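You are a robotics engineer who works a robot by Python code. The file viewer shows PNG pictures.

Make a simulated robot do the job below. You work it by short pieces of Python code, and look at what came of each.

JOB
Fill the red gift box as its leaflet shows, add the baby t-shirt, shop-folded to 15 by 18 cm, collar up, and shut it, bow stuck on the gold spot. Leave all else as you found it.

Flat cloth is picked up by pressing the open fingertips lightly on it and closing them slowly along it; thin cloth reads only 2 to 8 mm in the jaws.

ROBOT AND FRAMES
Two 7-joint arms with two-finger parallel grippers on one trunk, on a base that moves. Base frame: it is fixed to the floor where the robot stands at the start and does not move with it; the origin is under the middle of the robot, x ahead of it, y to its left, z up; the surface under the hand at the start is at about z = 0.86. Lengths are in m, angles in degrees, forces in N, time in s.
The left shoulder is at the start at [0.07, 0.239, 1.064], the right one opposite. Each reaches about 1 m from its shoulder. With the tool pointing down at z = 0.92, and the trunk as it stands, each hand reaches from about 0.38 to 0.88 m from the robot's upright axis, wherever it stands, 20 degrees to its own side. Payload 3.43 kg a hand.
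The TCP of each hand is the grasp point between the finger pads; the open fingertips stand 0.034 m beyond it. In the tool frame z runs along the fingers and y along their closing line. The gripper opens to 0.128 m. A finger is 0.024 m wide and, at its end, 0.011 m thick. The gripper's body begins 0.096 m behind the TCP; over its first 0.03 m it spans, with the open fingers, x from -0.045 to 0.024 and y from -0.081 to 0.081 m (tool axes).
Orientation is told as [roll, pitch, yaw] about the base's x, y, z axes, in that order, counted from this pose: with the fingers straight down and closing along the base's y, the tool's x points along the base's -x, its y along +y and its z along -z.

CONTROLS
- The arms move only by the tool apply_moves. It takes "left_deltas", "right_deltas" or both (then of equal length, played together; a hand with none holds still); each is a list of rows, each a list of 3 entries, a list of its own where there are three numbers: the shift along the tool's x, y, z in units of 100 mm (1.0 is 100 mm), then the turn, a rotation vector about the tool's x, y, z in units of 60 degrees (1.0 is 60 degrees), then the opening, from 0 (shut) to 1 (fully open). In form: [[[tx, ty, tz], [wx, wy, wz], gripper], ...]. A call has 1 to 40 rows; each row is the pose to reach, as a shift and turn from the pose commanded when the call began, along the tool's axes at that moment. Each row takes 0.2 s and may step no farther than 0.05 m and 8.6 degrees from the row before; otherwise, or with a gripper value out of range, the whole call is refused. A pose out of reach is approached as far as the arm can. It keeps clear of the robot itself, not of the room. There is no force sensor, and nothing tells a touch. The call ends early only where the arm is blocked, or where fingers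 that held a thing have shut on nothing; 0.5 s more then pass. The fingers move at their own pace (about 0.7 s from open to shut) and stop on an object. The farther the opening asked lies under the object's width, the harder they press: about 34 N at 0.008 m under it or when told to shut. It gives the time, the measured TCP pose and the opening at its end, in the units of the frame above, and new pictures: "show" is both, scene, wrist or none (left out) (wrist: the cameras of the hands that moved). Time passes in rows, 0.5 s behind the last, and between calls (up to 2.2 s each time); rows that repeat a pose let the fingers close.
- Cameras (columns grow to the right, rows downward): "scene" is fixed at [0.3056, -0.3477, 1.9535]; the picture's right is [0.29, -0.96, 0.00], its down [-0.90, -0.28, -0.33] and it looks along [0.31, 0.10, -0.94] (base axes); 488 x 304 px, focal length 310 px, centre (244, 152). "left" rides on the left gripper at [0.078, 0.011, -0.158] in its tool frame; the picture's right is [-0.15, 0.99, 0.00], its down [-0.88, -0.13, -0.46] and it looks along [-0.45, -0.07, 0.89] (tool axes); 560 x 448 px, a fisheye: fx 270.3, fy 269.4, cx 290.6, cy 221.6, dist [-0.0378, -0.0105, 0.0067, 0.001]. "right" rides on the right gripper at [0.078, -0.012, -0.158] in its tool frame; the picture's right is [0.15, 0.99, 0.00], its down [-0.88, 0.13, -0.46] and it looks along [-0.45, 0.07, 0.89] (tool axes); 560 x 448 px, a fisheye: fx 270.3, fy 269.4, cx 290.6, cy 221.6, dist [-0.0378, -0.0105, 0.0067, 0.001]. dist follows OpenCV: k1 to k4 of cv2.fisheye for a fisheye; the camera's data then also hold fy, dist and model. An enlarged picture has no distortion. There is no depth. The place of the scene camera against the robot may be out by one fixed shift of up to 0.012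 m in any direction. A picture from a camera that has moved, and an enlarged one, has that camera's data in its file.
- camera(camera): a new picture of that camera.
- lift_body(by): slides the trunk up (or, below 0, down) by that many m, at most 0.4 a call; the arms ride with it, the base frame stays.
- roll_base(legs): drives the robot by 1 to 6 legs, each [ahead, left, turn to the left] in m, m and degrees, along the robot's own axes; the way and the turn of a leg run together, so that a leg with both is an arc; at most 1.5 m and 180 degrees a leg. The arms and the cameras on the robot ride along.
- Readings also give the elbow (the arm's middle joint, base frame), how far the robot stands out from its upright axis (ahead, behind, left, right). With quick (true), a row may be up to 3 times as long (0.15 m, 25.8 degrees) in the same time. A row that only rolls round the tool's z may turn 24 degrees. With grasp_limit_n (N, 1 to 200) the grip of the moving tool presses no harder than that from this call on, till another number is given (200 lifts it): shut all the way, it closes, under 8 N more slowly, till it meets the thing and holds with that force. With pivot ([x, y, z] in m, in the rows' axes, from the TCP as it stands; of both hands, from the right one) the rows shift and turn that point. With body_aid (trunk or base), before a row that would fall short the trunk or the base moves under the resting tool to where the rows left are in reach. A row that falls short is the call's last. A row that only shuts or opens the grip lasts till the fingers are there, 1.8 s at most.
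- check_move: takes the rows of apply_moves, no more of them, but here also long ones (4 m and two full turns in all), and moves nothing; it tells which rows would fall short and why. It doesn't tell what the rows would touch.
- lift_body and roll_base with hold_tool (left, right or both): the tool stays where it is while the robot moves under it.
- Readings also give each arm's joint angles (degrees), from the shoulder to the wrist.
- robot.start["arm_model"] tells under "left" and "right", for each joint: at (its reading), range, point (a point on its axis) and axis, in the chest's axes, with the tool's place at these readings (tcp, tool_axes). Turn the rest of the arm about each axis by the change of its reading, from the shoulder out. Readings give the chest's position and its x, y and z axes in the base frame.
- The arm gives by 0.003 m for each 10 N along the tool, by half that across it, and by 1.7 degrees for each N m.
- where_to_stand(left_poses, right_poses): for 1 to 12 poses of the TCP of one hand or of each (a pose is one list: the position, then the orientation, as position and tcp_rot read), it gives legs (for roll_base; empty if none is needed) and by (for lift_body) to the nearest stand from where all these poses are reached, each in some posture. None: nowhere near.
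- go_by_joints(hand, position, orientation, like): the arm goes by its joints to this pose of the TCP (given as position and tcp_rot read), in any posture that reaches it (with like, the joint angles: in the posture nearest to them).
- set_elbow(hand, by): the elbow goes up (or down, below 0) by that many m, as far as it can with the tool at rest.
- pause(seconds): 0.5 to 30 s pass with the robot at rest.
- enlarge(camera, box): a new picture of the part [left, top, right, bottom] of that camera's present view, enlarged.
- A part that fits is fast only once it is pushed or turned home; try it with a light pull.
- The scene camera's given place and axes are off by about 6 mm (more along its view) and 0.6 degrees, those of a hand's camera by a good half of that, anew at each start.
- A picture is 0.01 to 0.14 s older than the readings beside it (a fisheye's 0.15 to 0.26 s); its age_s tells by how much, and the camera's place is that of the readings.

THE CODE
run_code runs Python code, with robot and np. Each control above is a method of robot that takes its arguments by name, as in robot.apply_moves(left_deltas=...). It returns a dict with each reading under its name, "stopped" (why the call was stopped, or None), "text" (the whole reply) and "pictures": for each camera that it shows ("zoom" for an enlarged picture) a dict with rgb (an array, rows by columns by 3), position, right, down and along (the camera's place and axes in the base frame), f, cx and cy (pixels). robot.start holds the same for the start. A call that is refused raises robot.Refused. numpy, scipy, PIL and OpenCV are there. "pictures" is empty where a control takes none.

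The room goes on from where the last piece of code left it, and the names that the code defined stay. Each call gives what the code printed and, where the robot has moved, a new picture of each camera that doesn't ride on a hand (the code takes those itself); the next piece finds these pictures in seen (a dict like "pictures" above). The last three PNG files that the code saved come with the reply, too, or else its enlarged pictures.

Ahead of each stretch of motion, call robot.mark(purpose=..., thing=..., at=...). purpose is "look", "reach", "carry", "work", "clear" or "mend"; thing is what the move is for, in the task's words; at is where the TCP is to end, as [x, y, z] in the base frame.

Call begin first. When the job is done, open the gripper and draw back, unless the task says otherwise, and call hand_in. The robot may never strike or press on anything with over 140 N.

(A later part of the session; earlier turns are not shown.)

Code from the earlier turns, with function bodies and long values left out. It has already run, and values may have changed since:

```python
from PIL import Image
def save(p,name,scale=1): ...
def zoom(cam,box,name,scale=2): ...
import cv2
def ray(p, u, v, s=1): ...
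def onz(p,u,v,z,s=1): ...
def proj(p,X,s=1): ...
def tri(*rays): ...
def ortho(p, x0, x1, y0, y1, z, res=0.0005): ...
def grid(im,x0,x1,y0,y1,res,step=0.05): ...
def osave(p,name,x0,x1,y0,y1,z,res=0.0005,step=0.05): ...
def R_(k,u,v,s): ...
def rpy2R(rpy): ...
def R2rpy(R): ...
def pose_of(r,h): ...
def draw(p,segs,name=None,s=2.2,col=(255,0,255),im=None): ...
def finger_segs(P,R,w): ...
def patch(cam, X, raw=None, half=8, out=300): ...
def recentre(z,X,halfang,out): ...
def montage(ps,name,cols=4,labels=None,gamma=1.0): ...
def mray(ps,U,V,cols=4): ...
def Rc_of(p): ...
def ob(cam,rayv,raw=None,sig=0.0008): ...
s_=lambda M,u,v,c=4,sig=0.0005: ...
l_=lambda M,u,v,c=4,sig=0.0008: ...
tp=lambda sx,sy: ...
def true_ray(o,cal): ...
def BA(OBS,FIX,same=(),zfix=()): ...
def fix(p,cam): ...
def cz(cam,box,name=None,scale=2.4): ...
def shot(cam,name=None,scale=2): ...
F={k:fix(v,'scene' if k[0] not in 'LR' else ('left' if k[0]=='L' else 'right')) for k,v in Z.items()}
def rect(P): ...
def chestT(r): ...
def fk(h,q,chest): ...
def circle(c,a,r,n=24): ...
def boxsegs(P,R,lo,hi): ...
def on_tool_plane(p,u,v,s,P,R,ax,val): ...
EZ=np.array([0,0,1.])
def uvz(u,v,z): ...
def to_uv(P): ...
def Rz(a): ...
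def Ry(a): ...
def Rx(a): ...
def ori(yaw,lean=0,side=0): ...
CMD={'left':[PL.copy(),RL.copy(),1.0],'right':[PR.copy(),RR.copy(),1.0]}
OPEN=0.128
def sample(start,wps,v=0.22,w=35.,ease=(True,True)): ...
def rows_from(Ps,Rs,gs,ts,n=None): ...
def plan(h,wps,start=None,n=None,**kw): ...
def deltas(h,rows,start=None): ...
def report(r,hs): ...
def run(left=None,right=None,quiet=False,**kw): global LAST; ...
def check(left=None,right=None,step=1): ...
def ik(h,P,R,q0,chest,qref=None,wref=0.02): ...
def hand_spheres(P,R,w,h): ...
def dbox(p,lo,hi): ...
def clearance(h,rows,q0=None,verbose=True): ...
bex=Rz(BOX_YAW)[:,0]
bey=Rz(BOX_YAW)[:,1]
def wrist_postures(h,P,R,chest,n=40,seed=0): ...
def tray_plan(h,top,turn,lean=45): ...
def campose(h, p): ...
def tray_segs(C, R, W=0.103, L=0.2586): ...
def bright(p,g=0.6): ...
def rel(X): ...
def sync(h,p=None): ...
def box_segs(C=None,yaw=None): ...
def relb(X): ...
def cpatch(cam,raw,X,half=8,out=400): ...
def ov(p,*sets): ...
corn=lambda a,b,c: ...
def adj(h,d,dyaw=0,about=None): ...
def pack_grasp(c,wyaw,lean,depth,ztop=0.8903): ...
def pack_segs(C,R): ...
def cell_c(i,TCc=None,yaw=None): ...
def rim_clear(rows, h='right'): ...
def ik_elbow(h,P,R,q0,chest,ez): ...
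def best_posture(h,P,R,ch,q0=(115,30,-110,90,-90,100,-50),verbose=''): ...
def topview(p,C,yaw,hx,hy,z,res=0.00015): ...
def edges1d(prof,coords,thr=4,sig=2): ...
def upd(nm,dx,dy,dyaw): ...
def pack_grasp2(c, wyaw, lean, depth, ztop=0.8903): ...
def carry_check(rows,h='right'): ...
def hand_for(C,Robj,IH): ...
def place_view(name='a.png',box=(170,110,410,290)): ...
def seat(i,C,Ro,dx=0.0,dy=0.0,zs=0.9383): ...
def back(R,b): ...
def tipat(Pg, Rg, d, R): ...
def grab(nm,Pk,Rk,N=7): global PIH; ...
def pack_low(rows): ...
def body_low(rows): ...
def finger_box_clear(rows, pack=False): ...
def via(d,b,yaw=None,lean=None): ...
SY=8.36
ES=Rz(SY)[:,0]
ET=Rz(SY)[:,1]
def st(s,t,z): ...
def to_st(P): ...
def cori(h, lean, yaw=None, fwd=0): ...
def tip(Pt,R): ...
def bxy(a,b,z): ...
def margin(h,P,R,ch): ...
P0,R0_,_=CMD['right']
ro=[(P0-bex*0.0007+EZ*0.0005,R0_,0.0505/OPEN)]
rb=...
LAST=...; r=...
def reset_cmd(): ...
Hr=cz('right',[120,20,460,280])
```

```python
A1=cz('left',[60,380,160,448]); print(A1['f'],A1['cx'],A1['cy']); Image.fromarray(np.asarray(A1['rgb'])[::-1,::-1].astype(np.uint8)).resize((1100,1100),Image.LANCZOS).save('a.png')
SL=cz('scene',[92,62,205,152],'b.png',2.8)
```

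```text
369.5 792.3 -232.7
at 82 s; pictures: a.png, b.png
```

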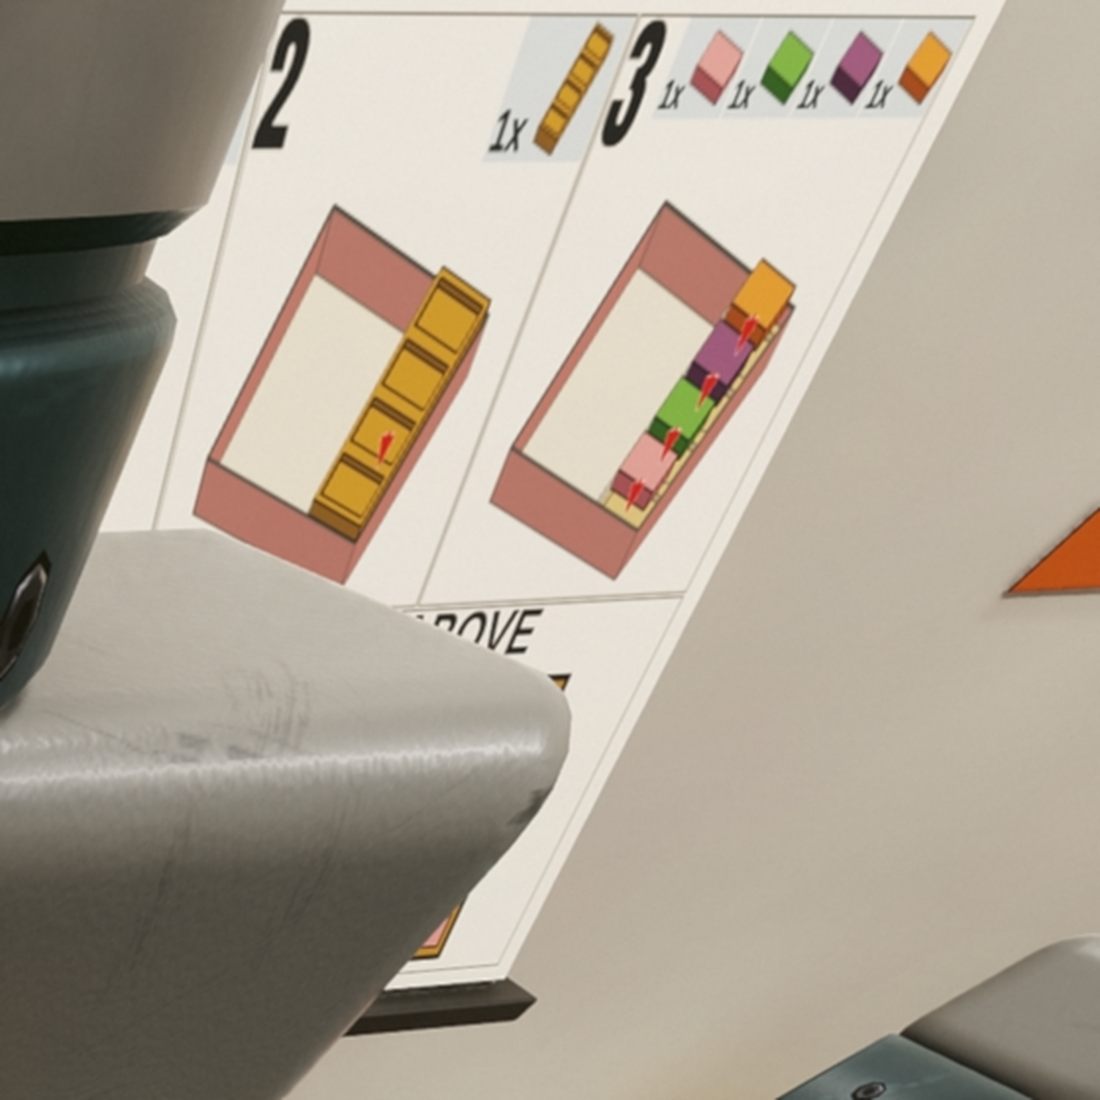

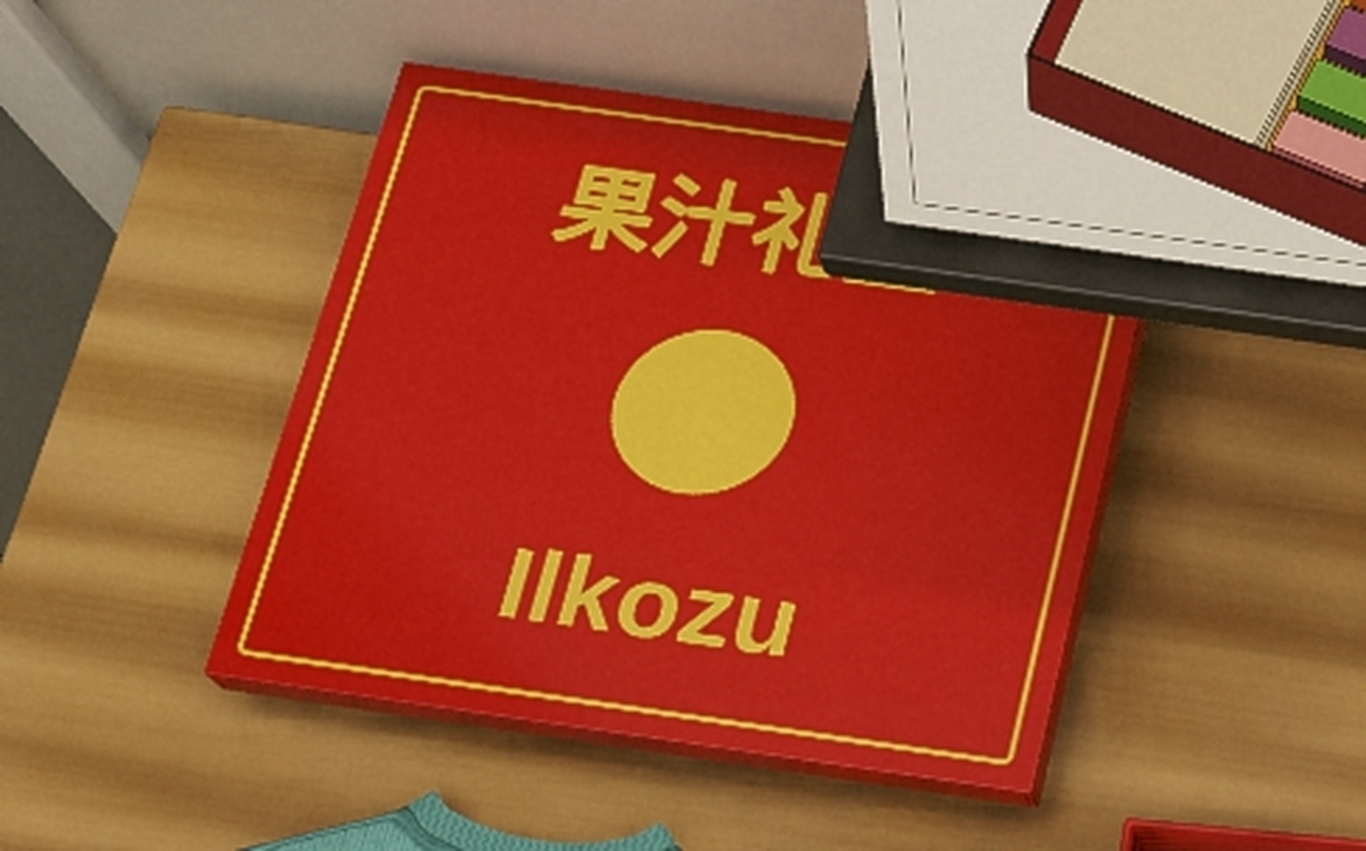

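```python
def plan2(wl,wr,sl=None,sr=None,**kw):
    a=sample(sl or CMD['left'],wl,**kw); b=sample(sr or CMD['right'],wr,**kw)
    if len(wl)==len(wr):
        ts=np.concatenate([[0],np.cumsum(np.maximum(np.diff(a[3]),np.diff(b[3])))]); a=a[:3]+(ts,); b=b[:3]+(ts,)
    n=max(len(rows_from(*a)),len(rows_from(*b)))
    while True:
        A,B=rows_from(*a,n=n),rows_from(*b,n=n)
        if len(A)==len(B): return A,B
        n=max(len(A),len(B))
def hands_gap(A,B):
    out=[]
    for (P,R,g),(Q,S,k) in zip(A,B):
        s1=hand_spheres(P,R,g*OPEN,'left'); s2=hand_spheres(Q,S,k*OPEN,'right')
        out.append(min(np.linalg.norm(c-d)-r-q for c,r in s1 for d,q in s2))
    return round(float(min(out)),3)
def chk2(A,B):
    step=1 if len(A)<=40 else 2
    print('rows',len(A),'gap',hands_gap(A,B),'box',min(finger_box_clear(A)),min(finger_box_clear(B)))
    return 'fall short' not in check(left=A,right=B,step=step)['text']
W0=0.032
Rl,Rr=cori('left',0),cori('right',0)
hemR=st(0.009+W0/2,-0.133,0.861); slvR=st(0.247,-0.189,0.861)
A,B=plan2([(*tip(hemR+EZ*0.12+ET*0.02,cori('left',0,SY-12)),0.045),(*tip(hemR+EZ*0.018,Rl),W0,0.14)],
          [(*tip(slvR+EZ*0.135-ET*0.01,cori('right',-6)),0.035),(*tip(slvR+EZ*0.018,Rr),W0,0.14)],w=40)
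def cloth_marks():
    o=[(0,-.135),(.205,-.135),(.189,-.172),(.261,-.217),(.32,-.115),(.347,-.056),(.343,0),(.347,.056),(.32,.115),(.261,.217),(.189,.172),(.205,.135),(0,.135),(0,-.135)]
    return [np.array([st(a,b,.8625) for a,b in o])]
if chk2(A,B):
    robot.mark(purpose='reach',thing='baby t-shirt, right sleeve and hem corner',at=list(map(float,tip(slvR,Rr)[0])))
    r=run(left=A,right=B,grasp_limit_n=25)
    for h,nm in(('left','a.png'),('right','b.png')):
        z=cz(h,[190,120,390,280]); P,R=campose(h,z); draw(z,cloth_marks()+finger_segs(P,R,r[h+'_grip_width']),nm,2)
```

```text
rows 20 gap 0.05 box 0.117 0.044
every row is in reach
left P [ 0.2516 -0.0234  0.9144] rpy [0.1, -0.1, 98.5] grip 0.0319 | err mm [-1.   1.2  1.4] deg [0.08 0.11 0.14] 
   q [108.1, -6.7, -120.0, 105.9, -79.1, 55.2, 14.5] elbow [0.244, 0.259, 1.34]
right P [ 0.4798 -0.0478  0.9144] rpy [0.0, 0.0, -81.6] grip 0.0331 | err mm [-0.6 -0.1  1.4] deg [-0.    0.    0.04] 
   q [91.2, 30.9, -103.0, 88.1, -88.8, 77.5, -33.2] elbow [0.307, -0.332, 1.225]
t 87.5 stopped None chest [-0.1988, 0.0299, 1.2242]
at 87 s; pictures: scene, a.png, b.png
```

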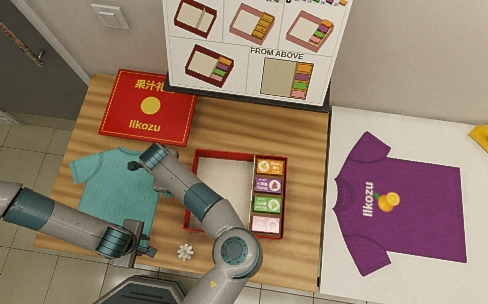

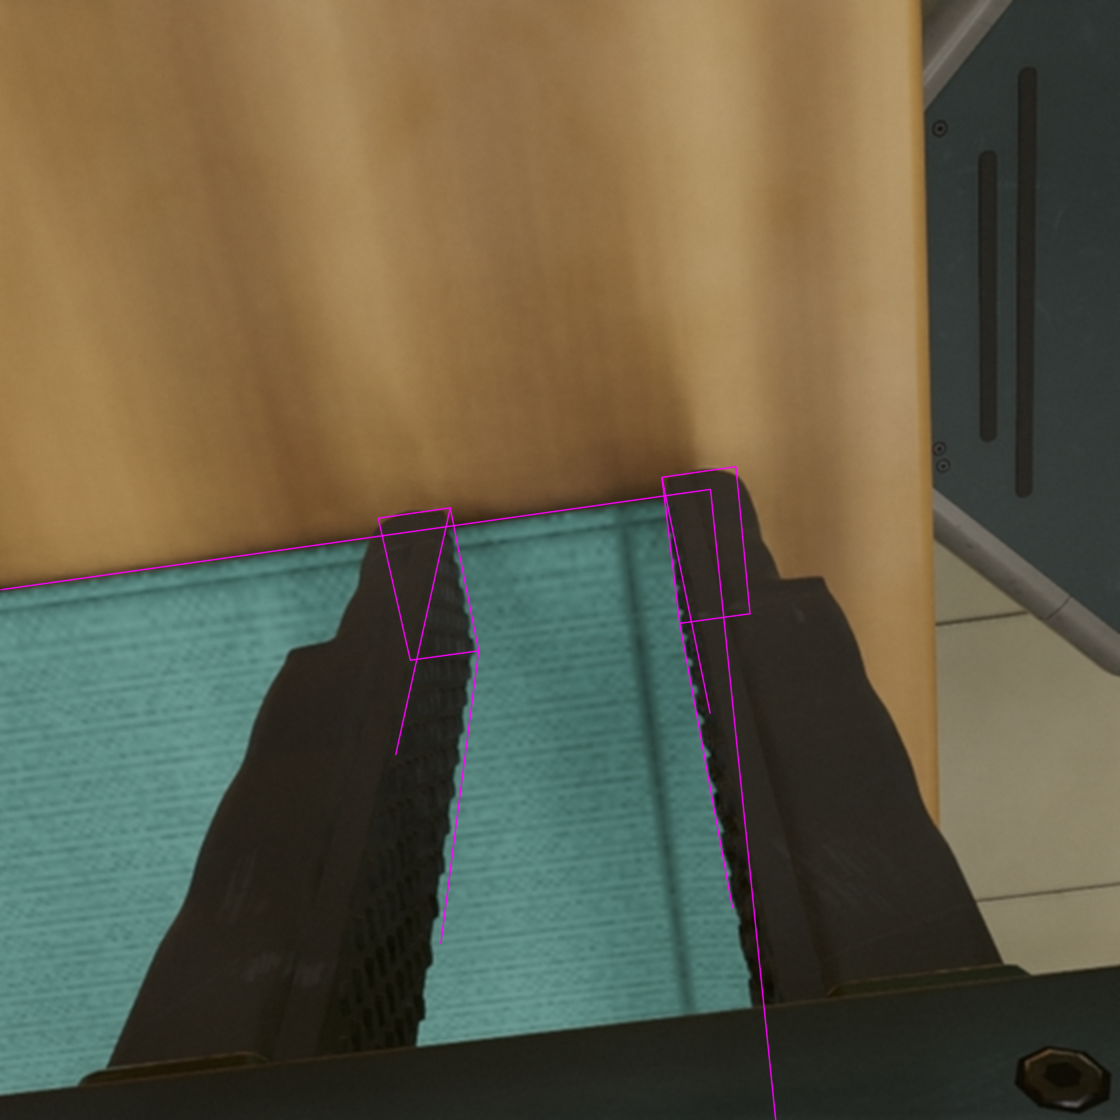

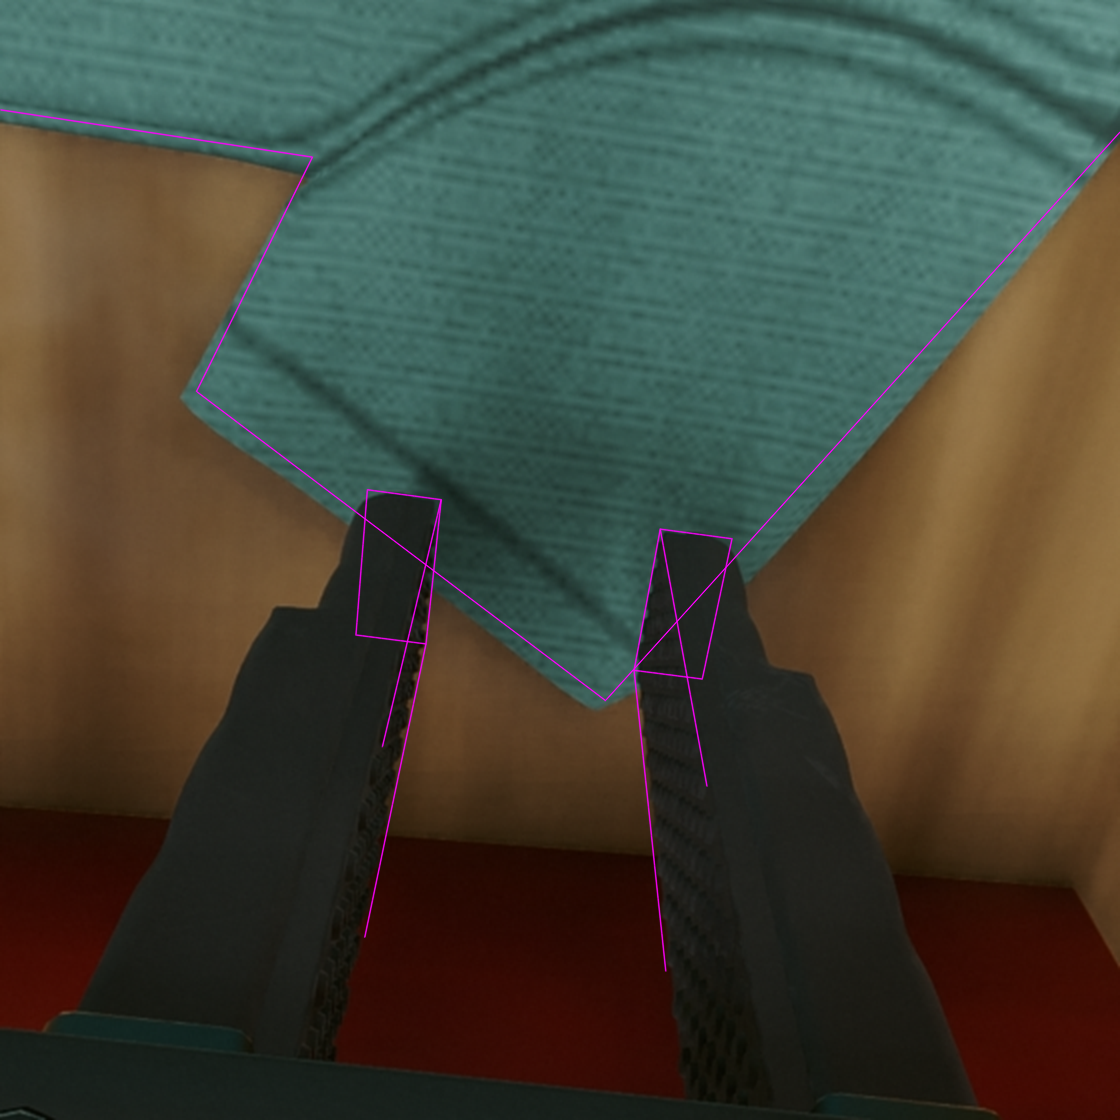

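```python
sync('left');sync('right')
hemR=st(0.009+W0/2,-0.133,0.8605); slvR=st(0.247,-0.189,0.8605)
A,B=plan2([(*tip(hemR,Rl),W0,0.04)],[(*tip(slvR,Rr),W0,0.04)])
r=run(left=A,right=B)
def tips():
    for h in('left','right'):
        P,R=campose(h,shot(h)); print(h,'tip st',np.round(to_st(P+R@np.array([0,0,.034]))*1000,1),'vs cmd',np.round((P-CMD[h][0])*1000,1),'grip',LAST[h+'_grip_width'])
tips()
def handviews(box=(215,150,365,270),s=1.25,name='a.png',g=0.75):
    ims=[np.array(Image.fromarray(bright(cz(h,box),g)['rgb']).resize((int(560*s),int(560*s)),Image.LANCZOS)) for h in('left','right')]
    Image.fromarray(np.concatenate(ims,1)).save(name)
handviews()
```

```text
sync left [-1.1  0.6  1.3] reading-cam [0.1 0.6 0.1]
sync right [-0.7 -1.   1.4] reading-cam [ 0.2  0.9 -0. ]
left P [ 0.2522 -0.0246  0.8965] rpy [0.1, -0.2, 98.5] grip 0.0319 | err mm [-0.4 -0.   2. ] deg [0.18 0.13 0.14] 
   q [106.3, -7.4, -121.3, 104.8, -80.6, 54.5, 14.9] elbow [0.247, 0.254, 1.326]
right P [ 0.4811 -0.0466  0.8964] rpy [-0.1, 0.0, -81.6] grip 0.0329 | err mm [0.7 1.1 1.9] deg [-0.01  0.1   0.04] 
   q [89.6, 30.3, -103.4, 86.7, -89.7, 76.4, -33.7] elbow [0.308, -0.328, 1.214]
t 89.2 stopped None chest [-0.1998, 0.03, 1.2243]
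left tip st [  24.5 -133.3  862.4] vs cmd [-0.4 -0.5  1.9] grip 0.0319
right tip st [ 247.5 -188.8  862.3] vs cmd [0.5 0.2 1.8] grip 0.0329
at 90 s; pictures: scene, a.png
```

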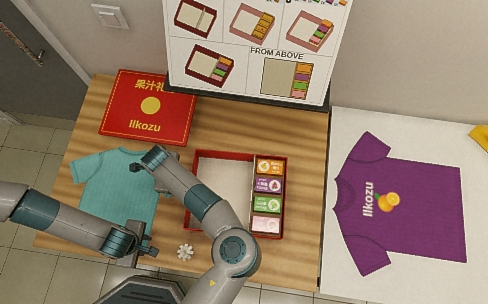

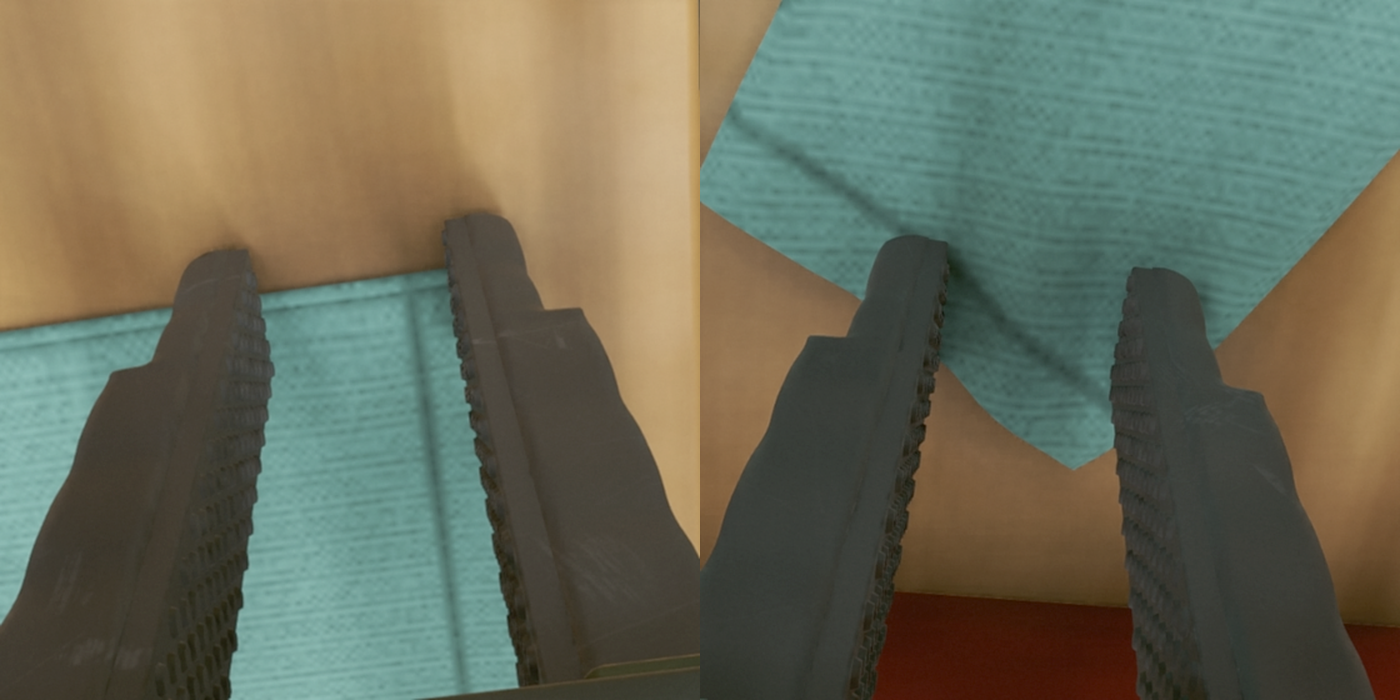

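```python
def close_rows(h,shift=(0,0,0),step=0.0042,lead=1):
    P,R,g=CMD[h]; w=g*OPEN; n=int(np.ceil(w/step)); rows=[]
    for i in range(1,n+1):
        f=min(1,(i+lead*0.7)/n); rows.append((P+np.array(shift)*f,R,max(0,w*(1-i/n))/OPEN))
    return rows
robot.mark(purpose='work',thing='baby t-shirt, pinch right side',at=list(map(float,CMD['right'][0])))
r=run(left=close_rows('left',ES*0.012),right=close_rows('right'))
tips(); handviews()
```

```text
left P [ 0.2633 -0.023   0.8966] rpy [0.0, -0.2, 98.5] grip 0.0034 | err mm [-1.1 -0.2  2.1] deg [0.2  0.03 0.14] 
   q [105.9, -7.0, -121.2, 103.2, -80.1, 55.0, 13.0] elbow [0.248, 0.257, 1.324]
right P [ 0.4805 -0.0464  0.8965] rpy [-0.1, 0.1, -81.7] grip 0.0036 | err mm [0.1 1.3 2. ] deg [ 0.08  0.11 -0.06] 
   q [89.5, 30.4, -103.3, 87.0, -89.8, 76.4, -33.5] elbow [0.308, -0.328, 1.214]
t 92.5 stopped None chest [-0.1999, 0.0301, 1.2242]
left tip st [  35.7 -133.5  862.6] vs cmd [-1.3 -0.7  2.1] grip 0.0034
right tip st [ 247.1 -188.5  862.5] vs cmd [0.1 0.4 2. ] grip 0.0036
at 93 s; pictures: scene, a.png
```

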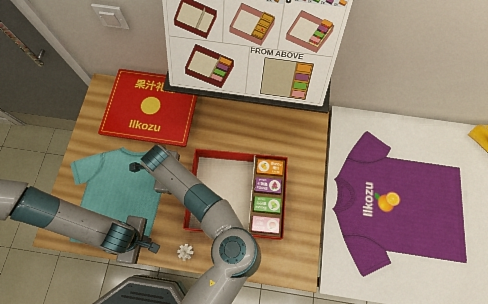

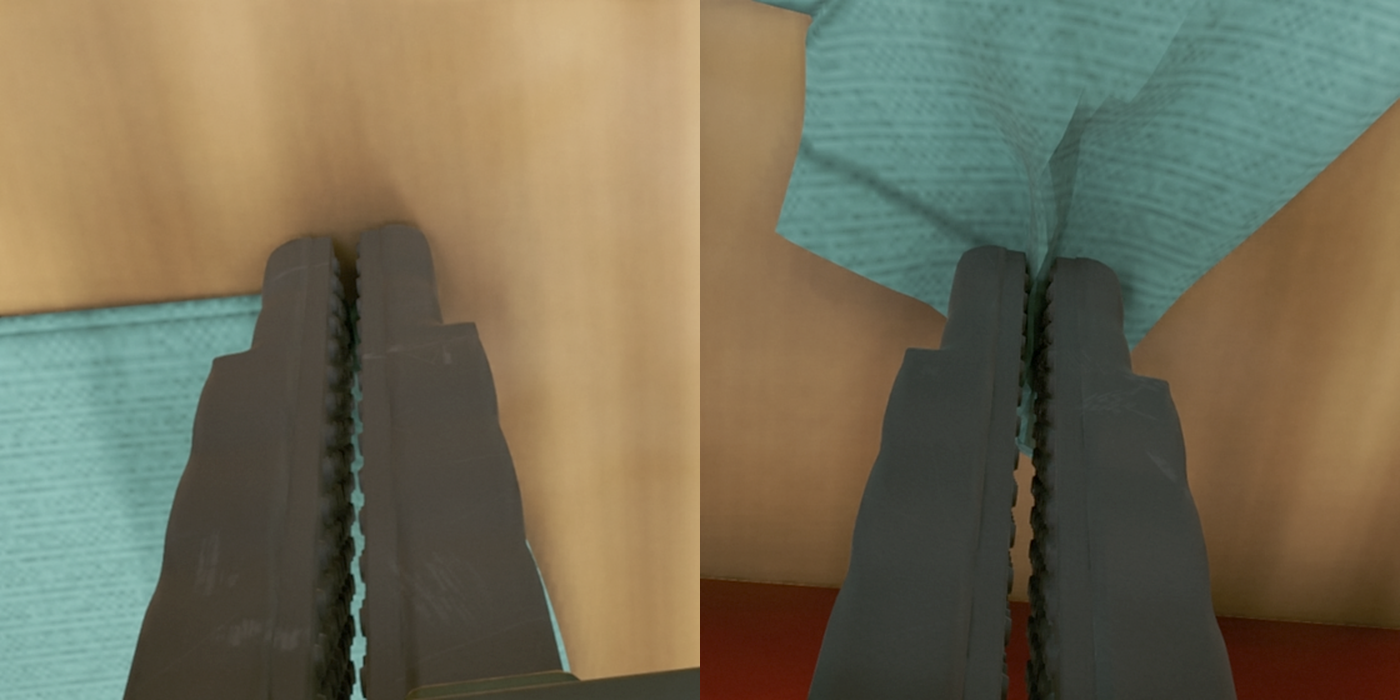

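```python
def corner_pose(h,s,t,z,lean,side):
    # pose whose fingertip corner on the +t (side=1) or -t (side=-1) side is at (s,t,z)
    R=cori(h,lean); cx=0.012*side*(1 if h=='right' else -1)
    return st(s,t,z)-R@np.array([cx,0,.034]),R
def arc(h,s0,s1,t0,t1,hgt,z1,lean1,side,n=6,z0=0.8625,lean0=0):
    w=[]
    for k in range(1,n+1):
        f=k/n; a=np.pi*f*0.94
        t=t0+(t1-t0)*(1-np.cos(a))/(1-np.cos(np.pi*.94)); z=z0+hgt*np.sin(np.pi*f)**0.9+(z1-z0)*f if k<n else z1
        w.append((*corner_pose(h,s0+(s1-s0)*f,t,z,lean0+(lean1-lean0)*f,side),0.0))
    return w
A,B=plan2(arc('left',0.036,0.034,-0.1215,-0.043,0.028,0.872,36,1),arc('right',0.247,0.247,-0.1765,0.011,0.066,0.874,28,1),v=0.08,w=20)
if chk2(A,B):
    robot.mark(purpose='work',thing='baby t-shirt, fold right side',at=list(map(float,B[-1][0])))
    r=run(left=A,right=B)
    tips(); handviews((150,60,430,300))
def shirt_view(name='b.png',s0=-0.04,s1=0.40,t0=-0.24,t1=0.25,z=0.866,box=(55,135,200,265),p=None,res=0.0004,lines=(0.075,-0.075)):
    p=p or cz('scene',box); im,xs,ys=topview(p,st((s0+s1)/2,(t0+t1)/2,0),SY,(s1-s0)/2,(t1-t0)/2,z,res)
    im=im.copy()
    for t in np.arange(-0.2,0.21,0.025):
        c=int(round((t1-t)/res)); big=abs(abs(t)-0.075)<1e-6
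        if 0<c<im.shape[1]:
            for r_ in range(0,im.shape[0],6 if big else 25): cv2.line(im,(c,r_),(c,r_+1),(255,0,255) if big else (0,0,200),1)
            cv2.putText(im,'%d'%round(t*1000),(c-14,12),cv2.FONT_HERSHEY_SIMPLEX,0.4,(0,0,255),1)
    for s in np.arange(-0.05,0.45,0.025):
        r_=int(round((s1-s)/res))
        if 0<r_<im.shape[0]:
            cv2.putText(im,'%d'%round(s*1000),(2,r_+4),cv2.FONT_HERSHEY_SIMPLEX,0.4,(0,0,255),1)
            for c in range(30,im.shape[1],25): cv2.line(im,(c,r_),(c+1,r_),(0,0,200),1)
    Image.fromarray(im).save(name); return p
SV=shirt_view()
```

```text
rows 18 gap 0.027 box 0.113 0.049
every row is in reach
left P [0.2469 0.077  0.9067] rpy [0.2, 36.2, 98.3] grip 0.0034 | err mm [0.  1.  0.1] deg [-0.22  0.13 -0.18] 
   q [98.1, 28.2, -122.3, 125.6, -112.1, 27.4, 16.1] elbow [0.19, 0.51, 1.259]
right P [0.4515 0.1575 0.9084] rpy [0.1, -28.2, -81.8] grip 0.0036 | err mm [ 1.   2.  -1.3] deg [-0.19 -0.12 -0.11] 
   q [90.6, -10.6, -112.1, 54.4, -89.0, 97.6, -26.1] elbow [0.295, -0.029, 1.214]
t 97.5 stopped None chest [-0.1992, 0.0328, 1.2211]
left tip st [ 33.8 -52.8 879.6] vs cmd [-0.1 -0.   0.4] grip 0.0034
right tip st [248.    1.3 878.7] vs cmd [ 0.9  1.1 -1. ] grip 0.0036
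at 97 s; pictures: scene, a.png, b.png
```

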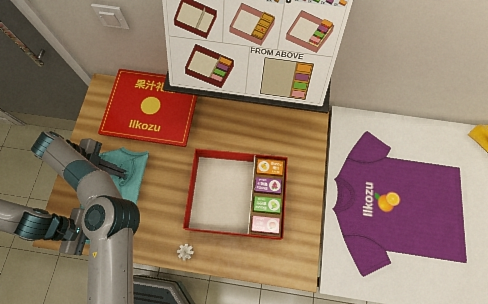

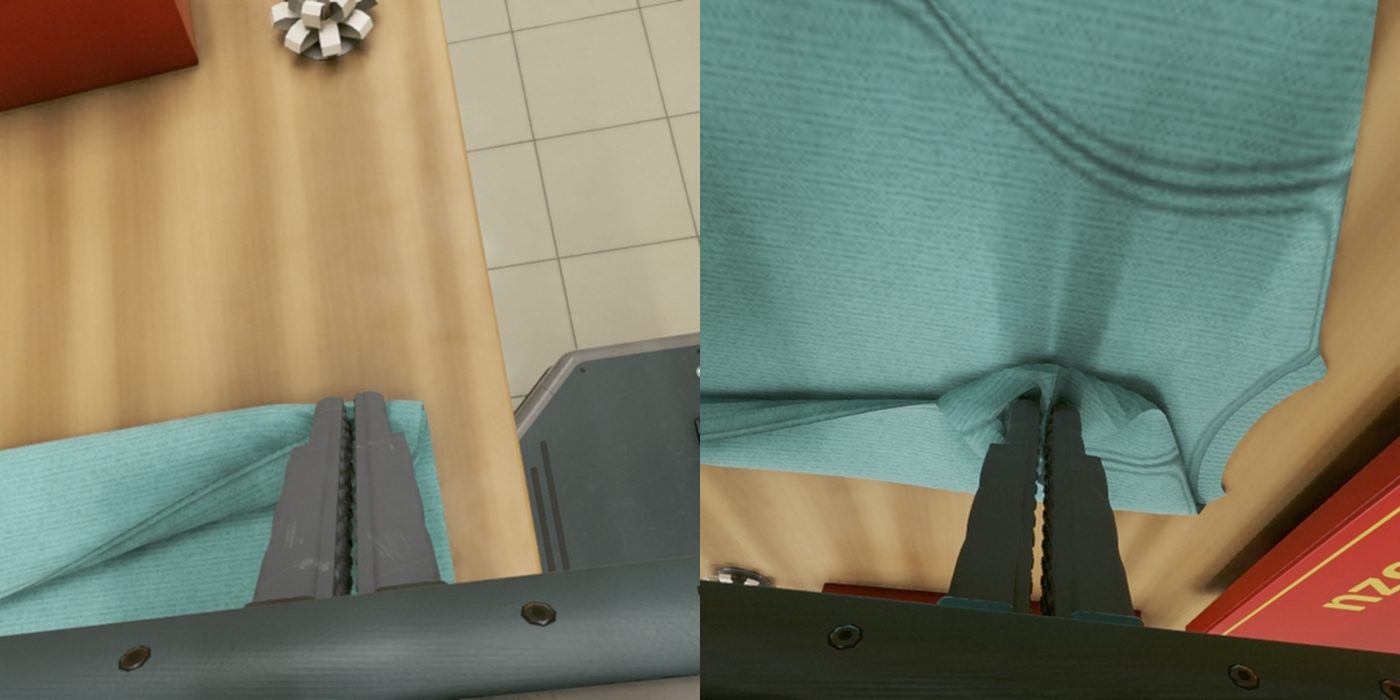

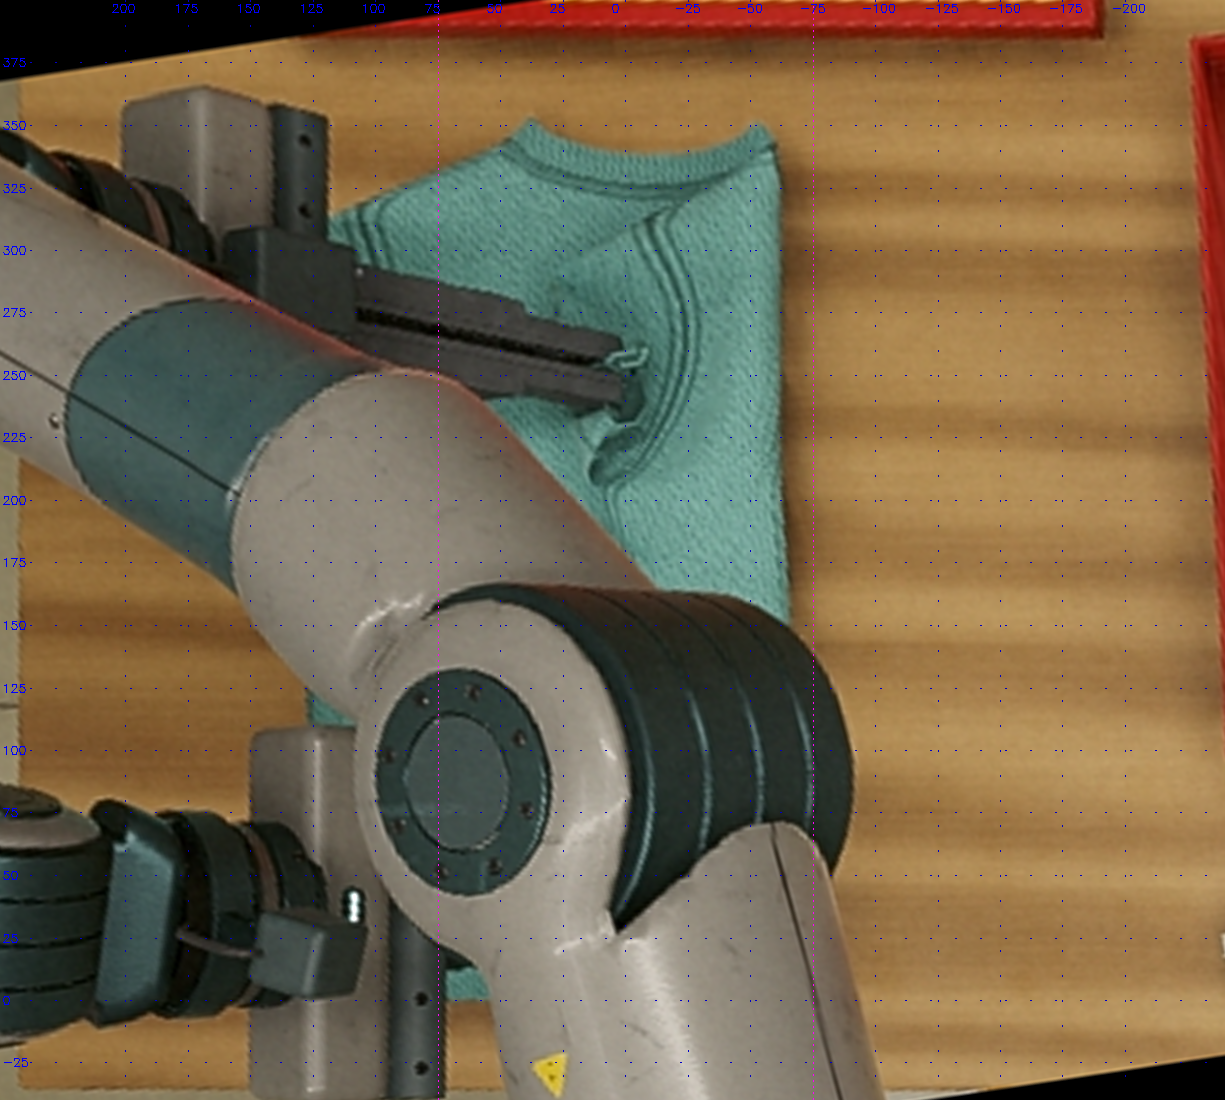

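```python
HLs=shot('left'); HRs=shot('right')
shirt_view('a.png',t0=-0.14,t1=0.16,p=cz('left',[60,120,420,300]),z=0.865)
shirt_view('b.png',t0=-0.14,t1=0.16,p=cz('right',[120,60,460,300]),z=0.865)
Hx=cz('right',[230,150,370,270],'c.png',2)
```

```text
at 97 s; pictures: a.png, b.png, c.png
```

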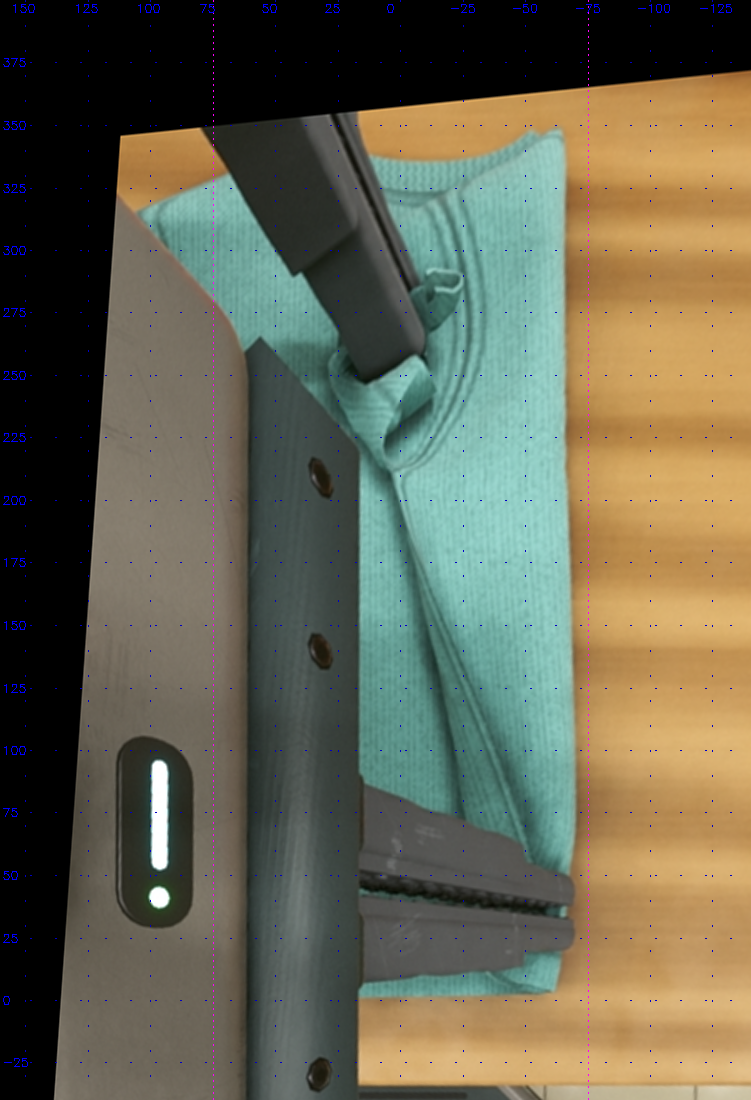

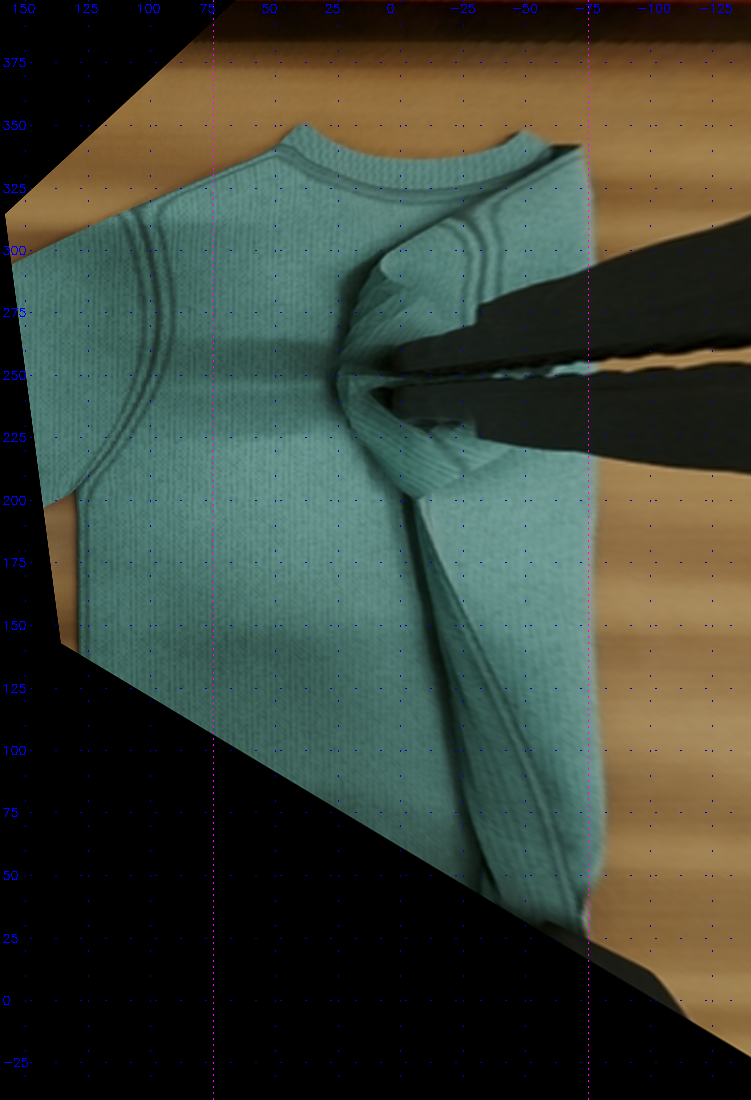

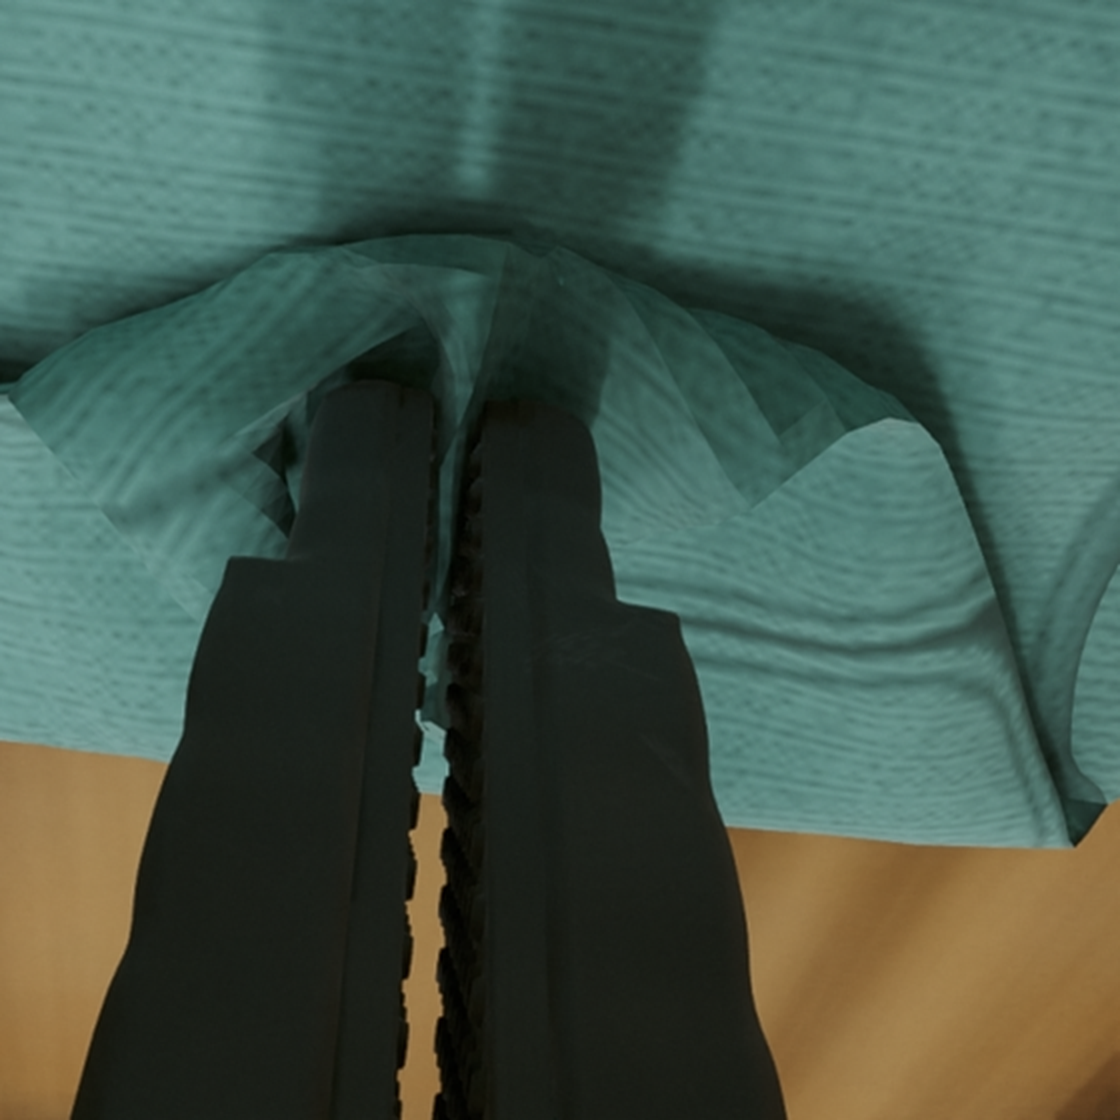

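```python
wl=[(*corner_pose('left',0.034,-0.058,0.892,42,1),0),(*corner_pose('left',0.033,-0.068,0.895,46,1),0),(*corner_pose('left',0.032,-0.060,0.878,48,1),0)]
wr=[(*corner_pose('right',0.247,-0.016,0.908,33,1),0),(*corner_pose('right',0.247,-0.036,0.916,38,1),0),(*corner_pose('right',0.247,-0.017,0.880,42,1),0)]
A,B=plan2(wl,wr,v=0.06,w=15)
if chk2(A,B):
    robot.mark(purpose='work',thing='baby t-shirt, set the right crease',at=list(map(float,B[-1][0])))
    r=run(left=A,right=B)
    tips()
    shirt_view('a.png',t0=-0.14,t1=0.16,p=cz('left',[60,120,420,300]),z=0.865)
    shirt_view('b.png',t0=-0.14,t1=0.16)
```

```text
rows 10 gap 0.027 box 0.179 0.194
every row is in reach
left P [0.2457 0.0656 0.9099] rpy [-0.3, 48.1, 98.0] grip 0.0034 | err mm [-0.7 -0.1  0.2] deg [-0.07 -0.21 -0.14] 
   q [90.6, 33.7, -118.2, 125.7, -119.2, 20.0, 14.9] elbow [0.169, 0.542, 1.208]
right P [0.4543 0.1375 0.9122] rpy [0.0, -42.1, -81.8] grip 0.0036 | err mm [ 1.   1.3 -1.1] deg [-0.1  -0.01 -0.16] 
   q [89.2, -16.6, -118.5, 46.0, -91.3, 106.0, -29.9] elbow [0.276, 0.009, 1.198]
t 100.0 stopped None chest [-0.1994, 0.0331, 1.2192]
left tip st [ 31.1 -69.3 887.7] vs cmd [-0.7 -1.3  0.7] grip 0.0034
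right tip st [247.9 -25.5 887.3] vs cmd [ 1.   0.6 -0.7] grip 0.0036
at 100 s; pictures: scene, a.png, b.png
```

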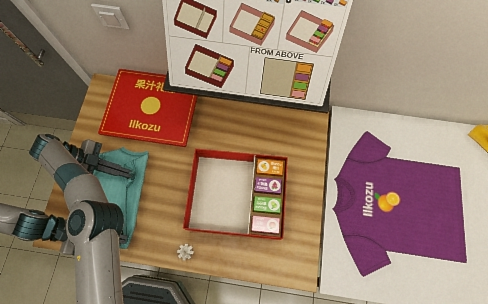

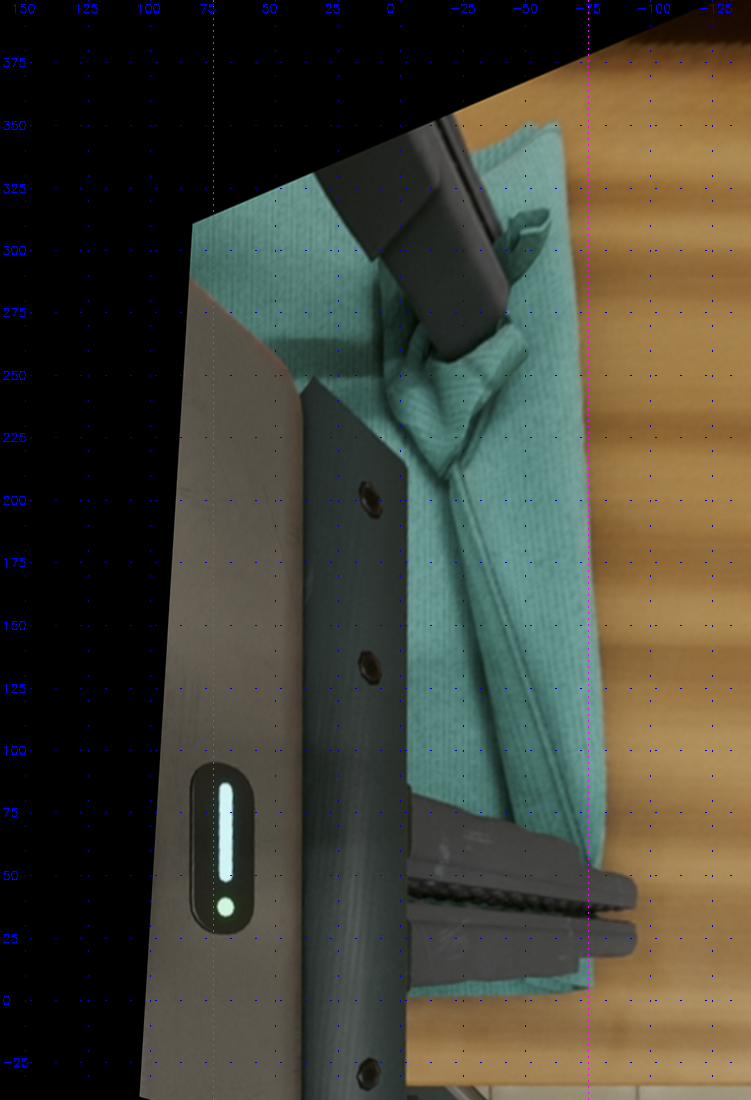

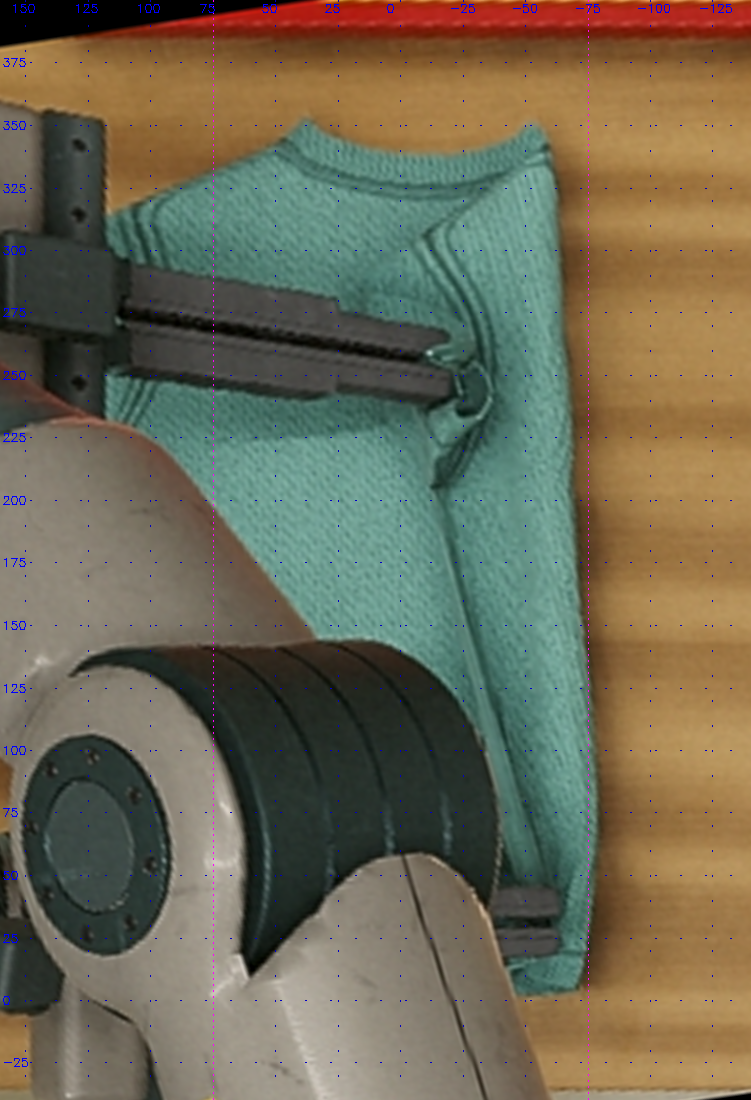

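```python
wr=[(*corner_pose('right',0.250,-0.040,0.922,38,1),0),(*corner_pose('right',0.254,-0.078,0.946,34,1),0),(*corner_pose('right',0.258,-0.052,0.925,39,1),0),(*corner_pose('right',0.258,-0.022,0.884,43,1),0)]
B=plan('right',wr,v=0.08,w=18); A=[tuple(CMD['left'])]*len(B)
if chk2(A,B):
    robot.mark(purpose='work',thing='baby t-shirt, set the right crease',at=list(map(float,B[-1][0])))
    r=run(right=B)
    shirt_view('a.png',t0=-0.14,t1=0.16,p=cz('left',[60,120,420,300]),z=0.865)
    shirt_view('b.png',t0=-0.14,t1=0.16)
```

```text
rows 13 gap 0.029 box 0.188 0.152
every row is in reach
right P [0.4658 0.135  0.9167] rpy [0.3, -43.0, -82.0] grip 0.0036 | err mm [ 0.9  1.6 -0.4] deg [ 0.03 -0.22 -0.16] 
   q [88.8, -17.5, -119.1, 42.3, -92.2, 106.4, -32.7] elbow [0.272, 0.015, 1.195]
t 103.4 stopped None chest [-0.1993, 0.0334, 1.2192]
at 103 s; pictures: scene, a.png, b.png
```

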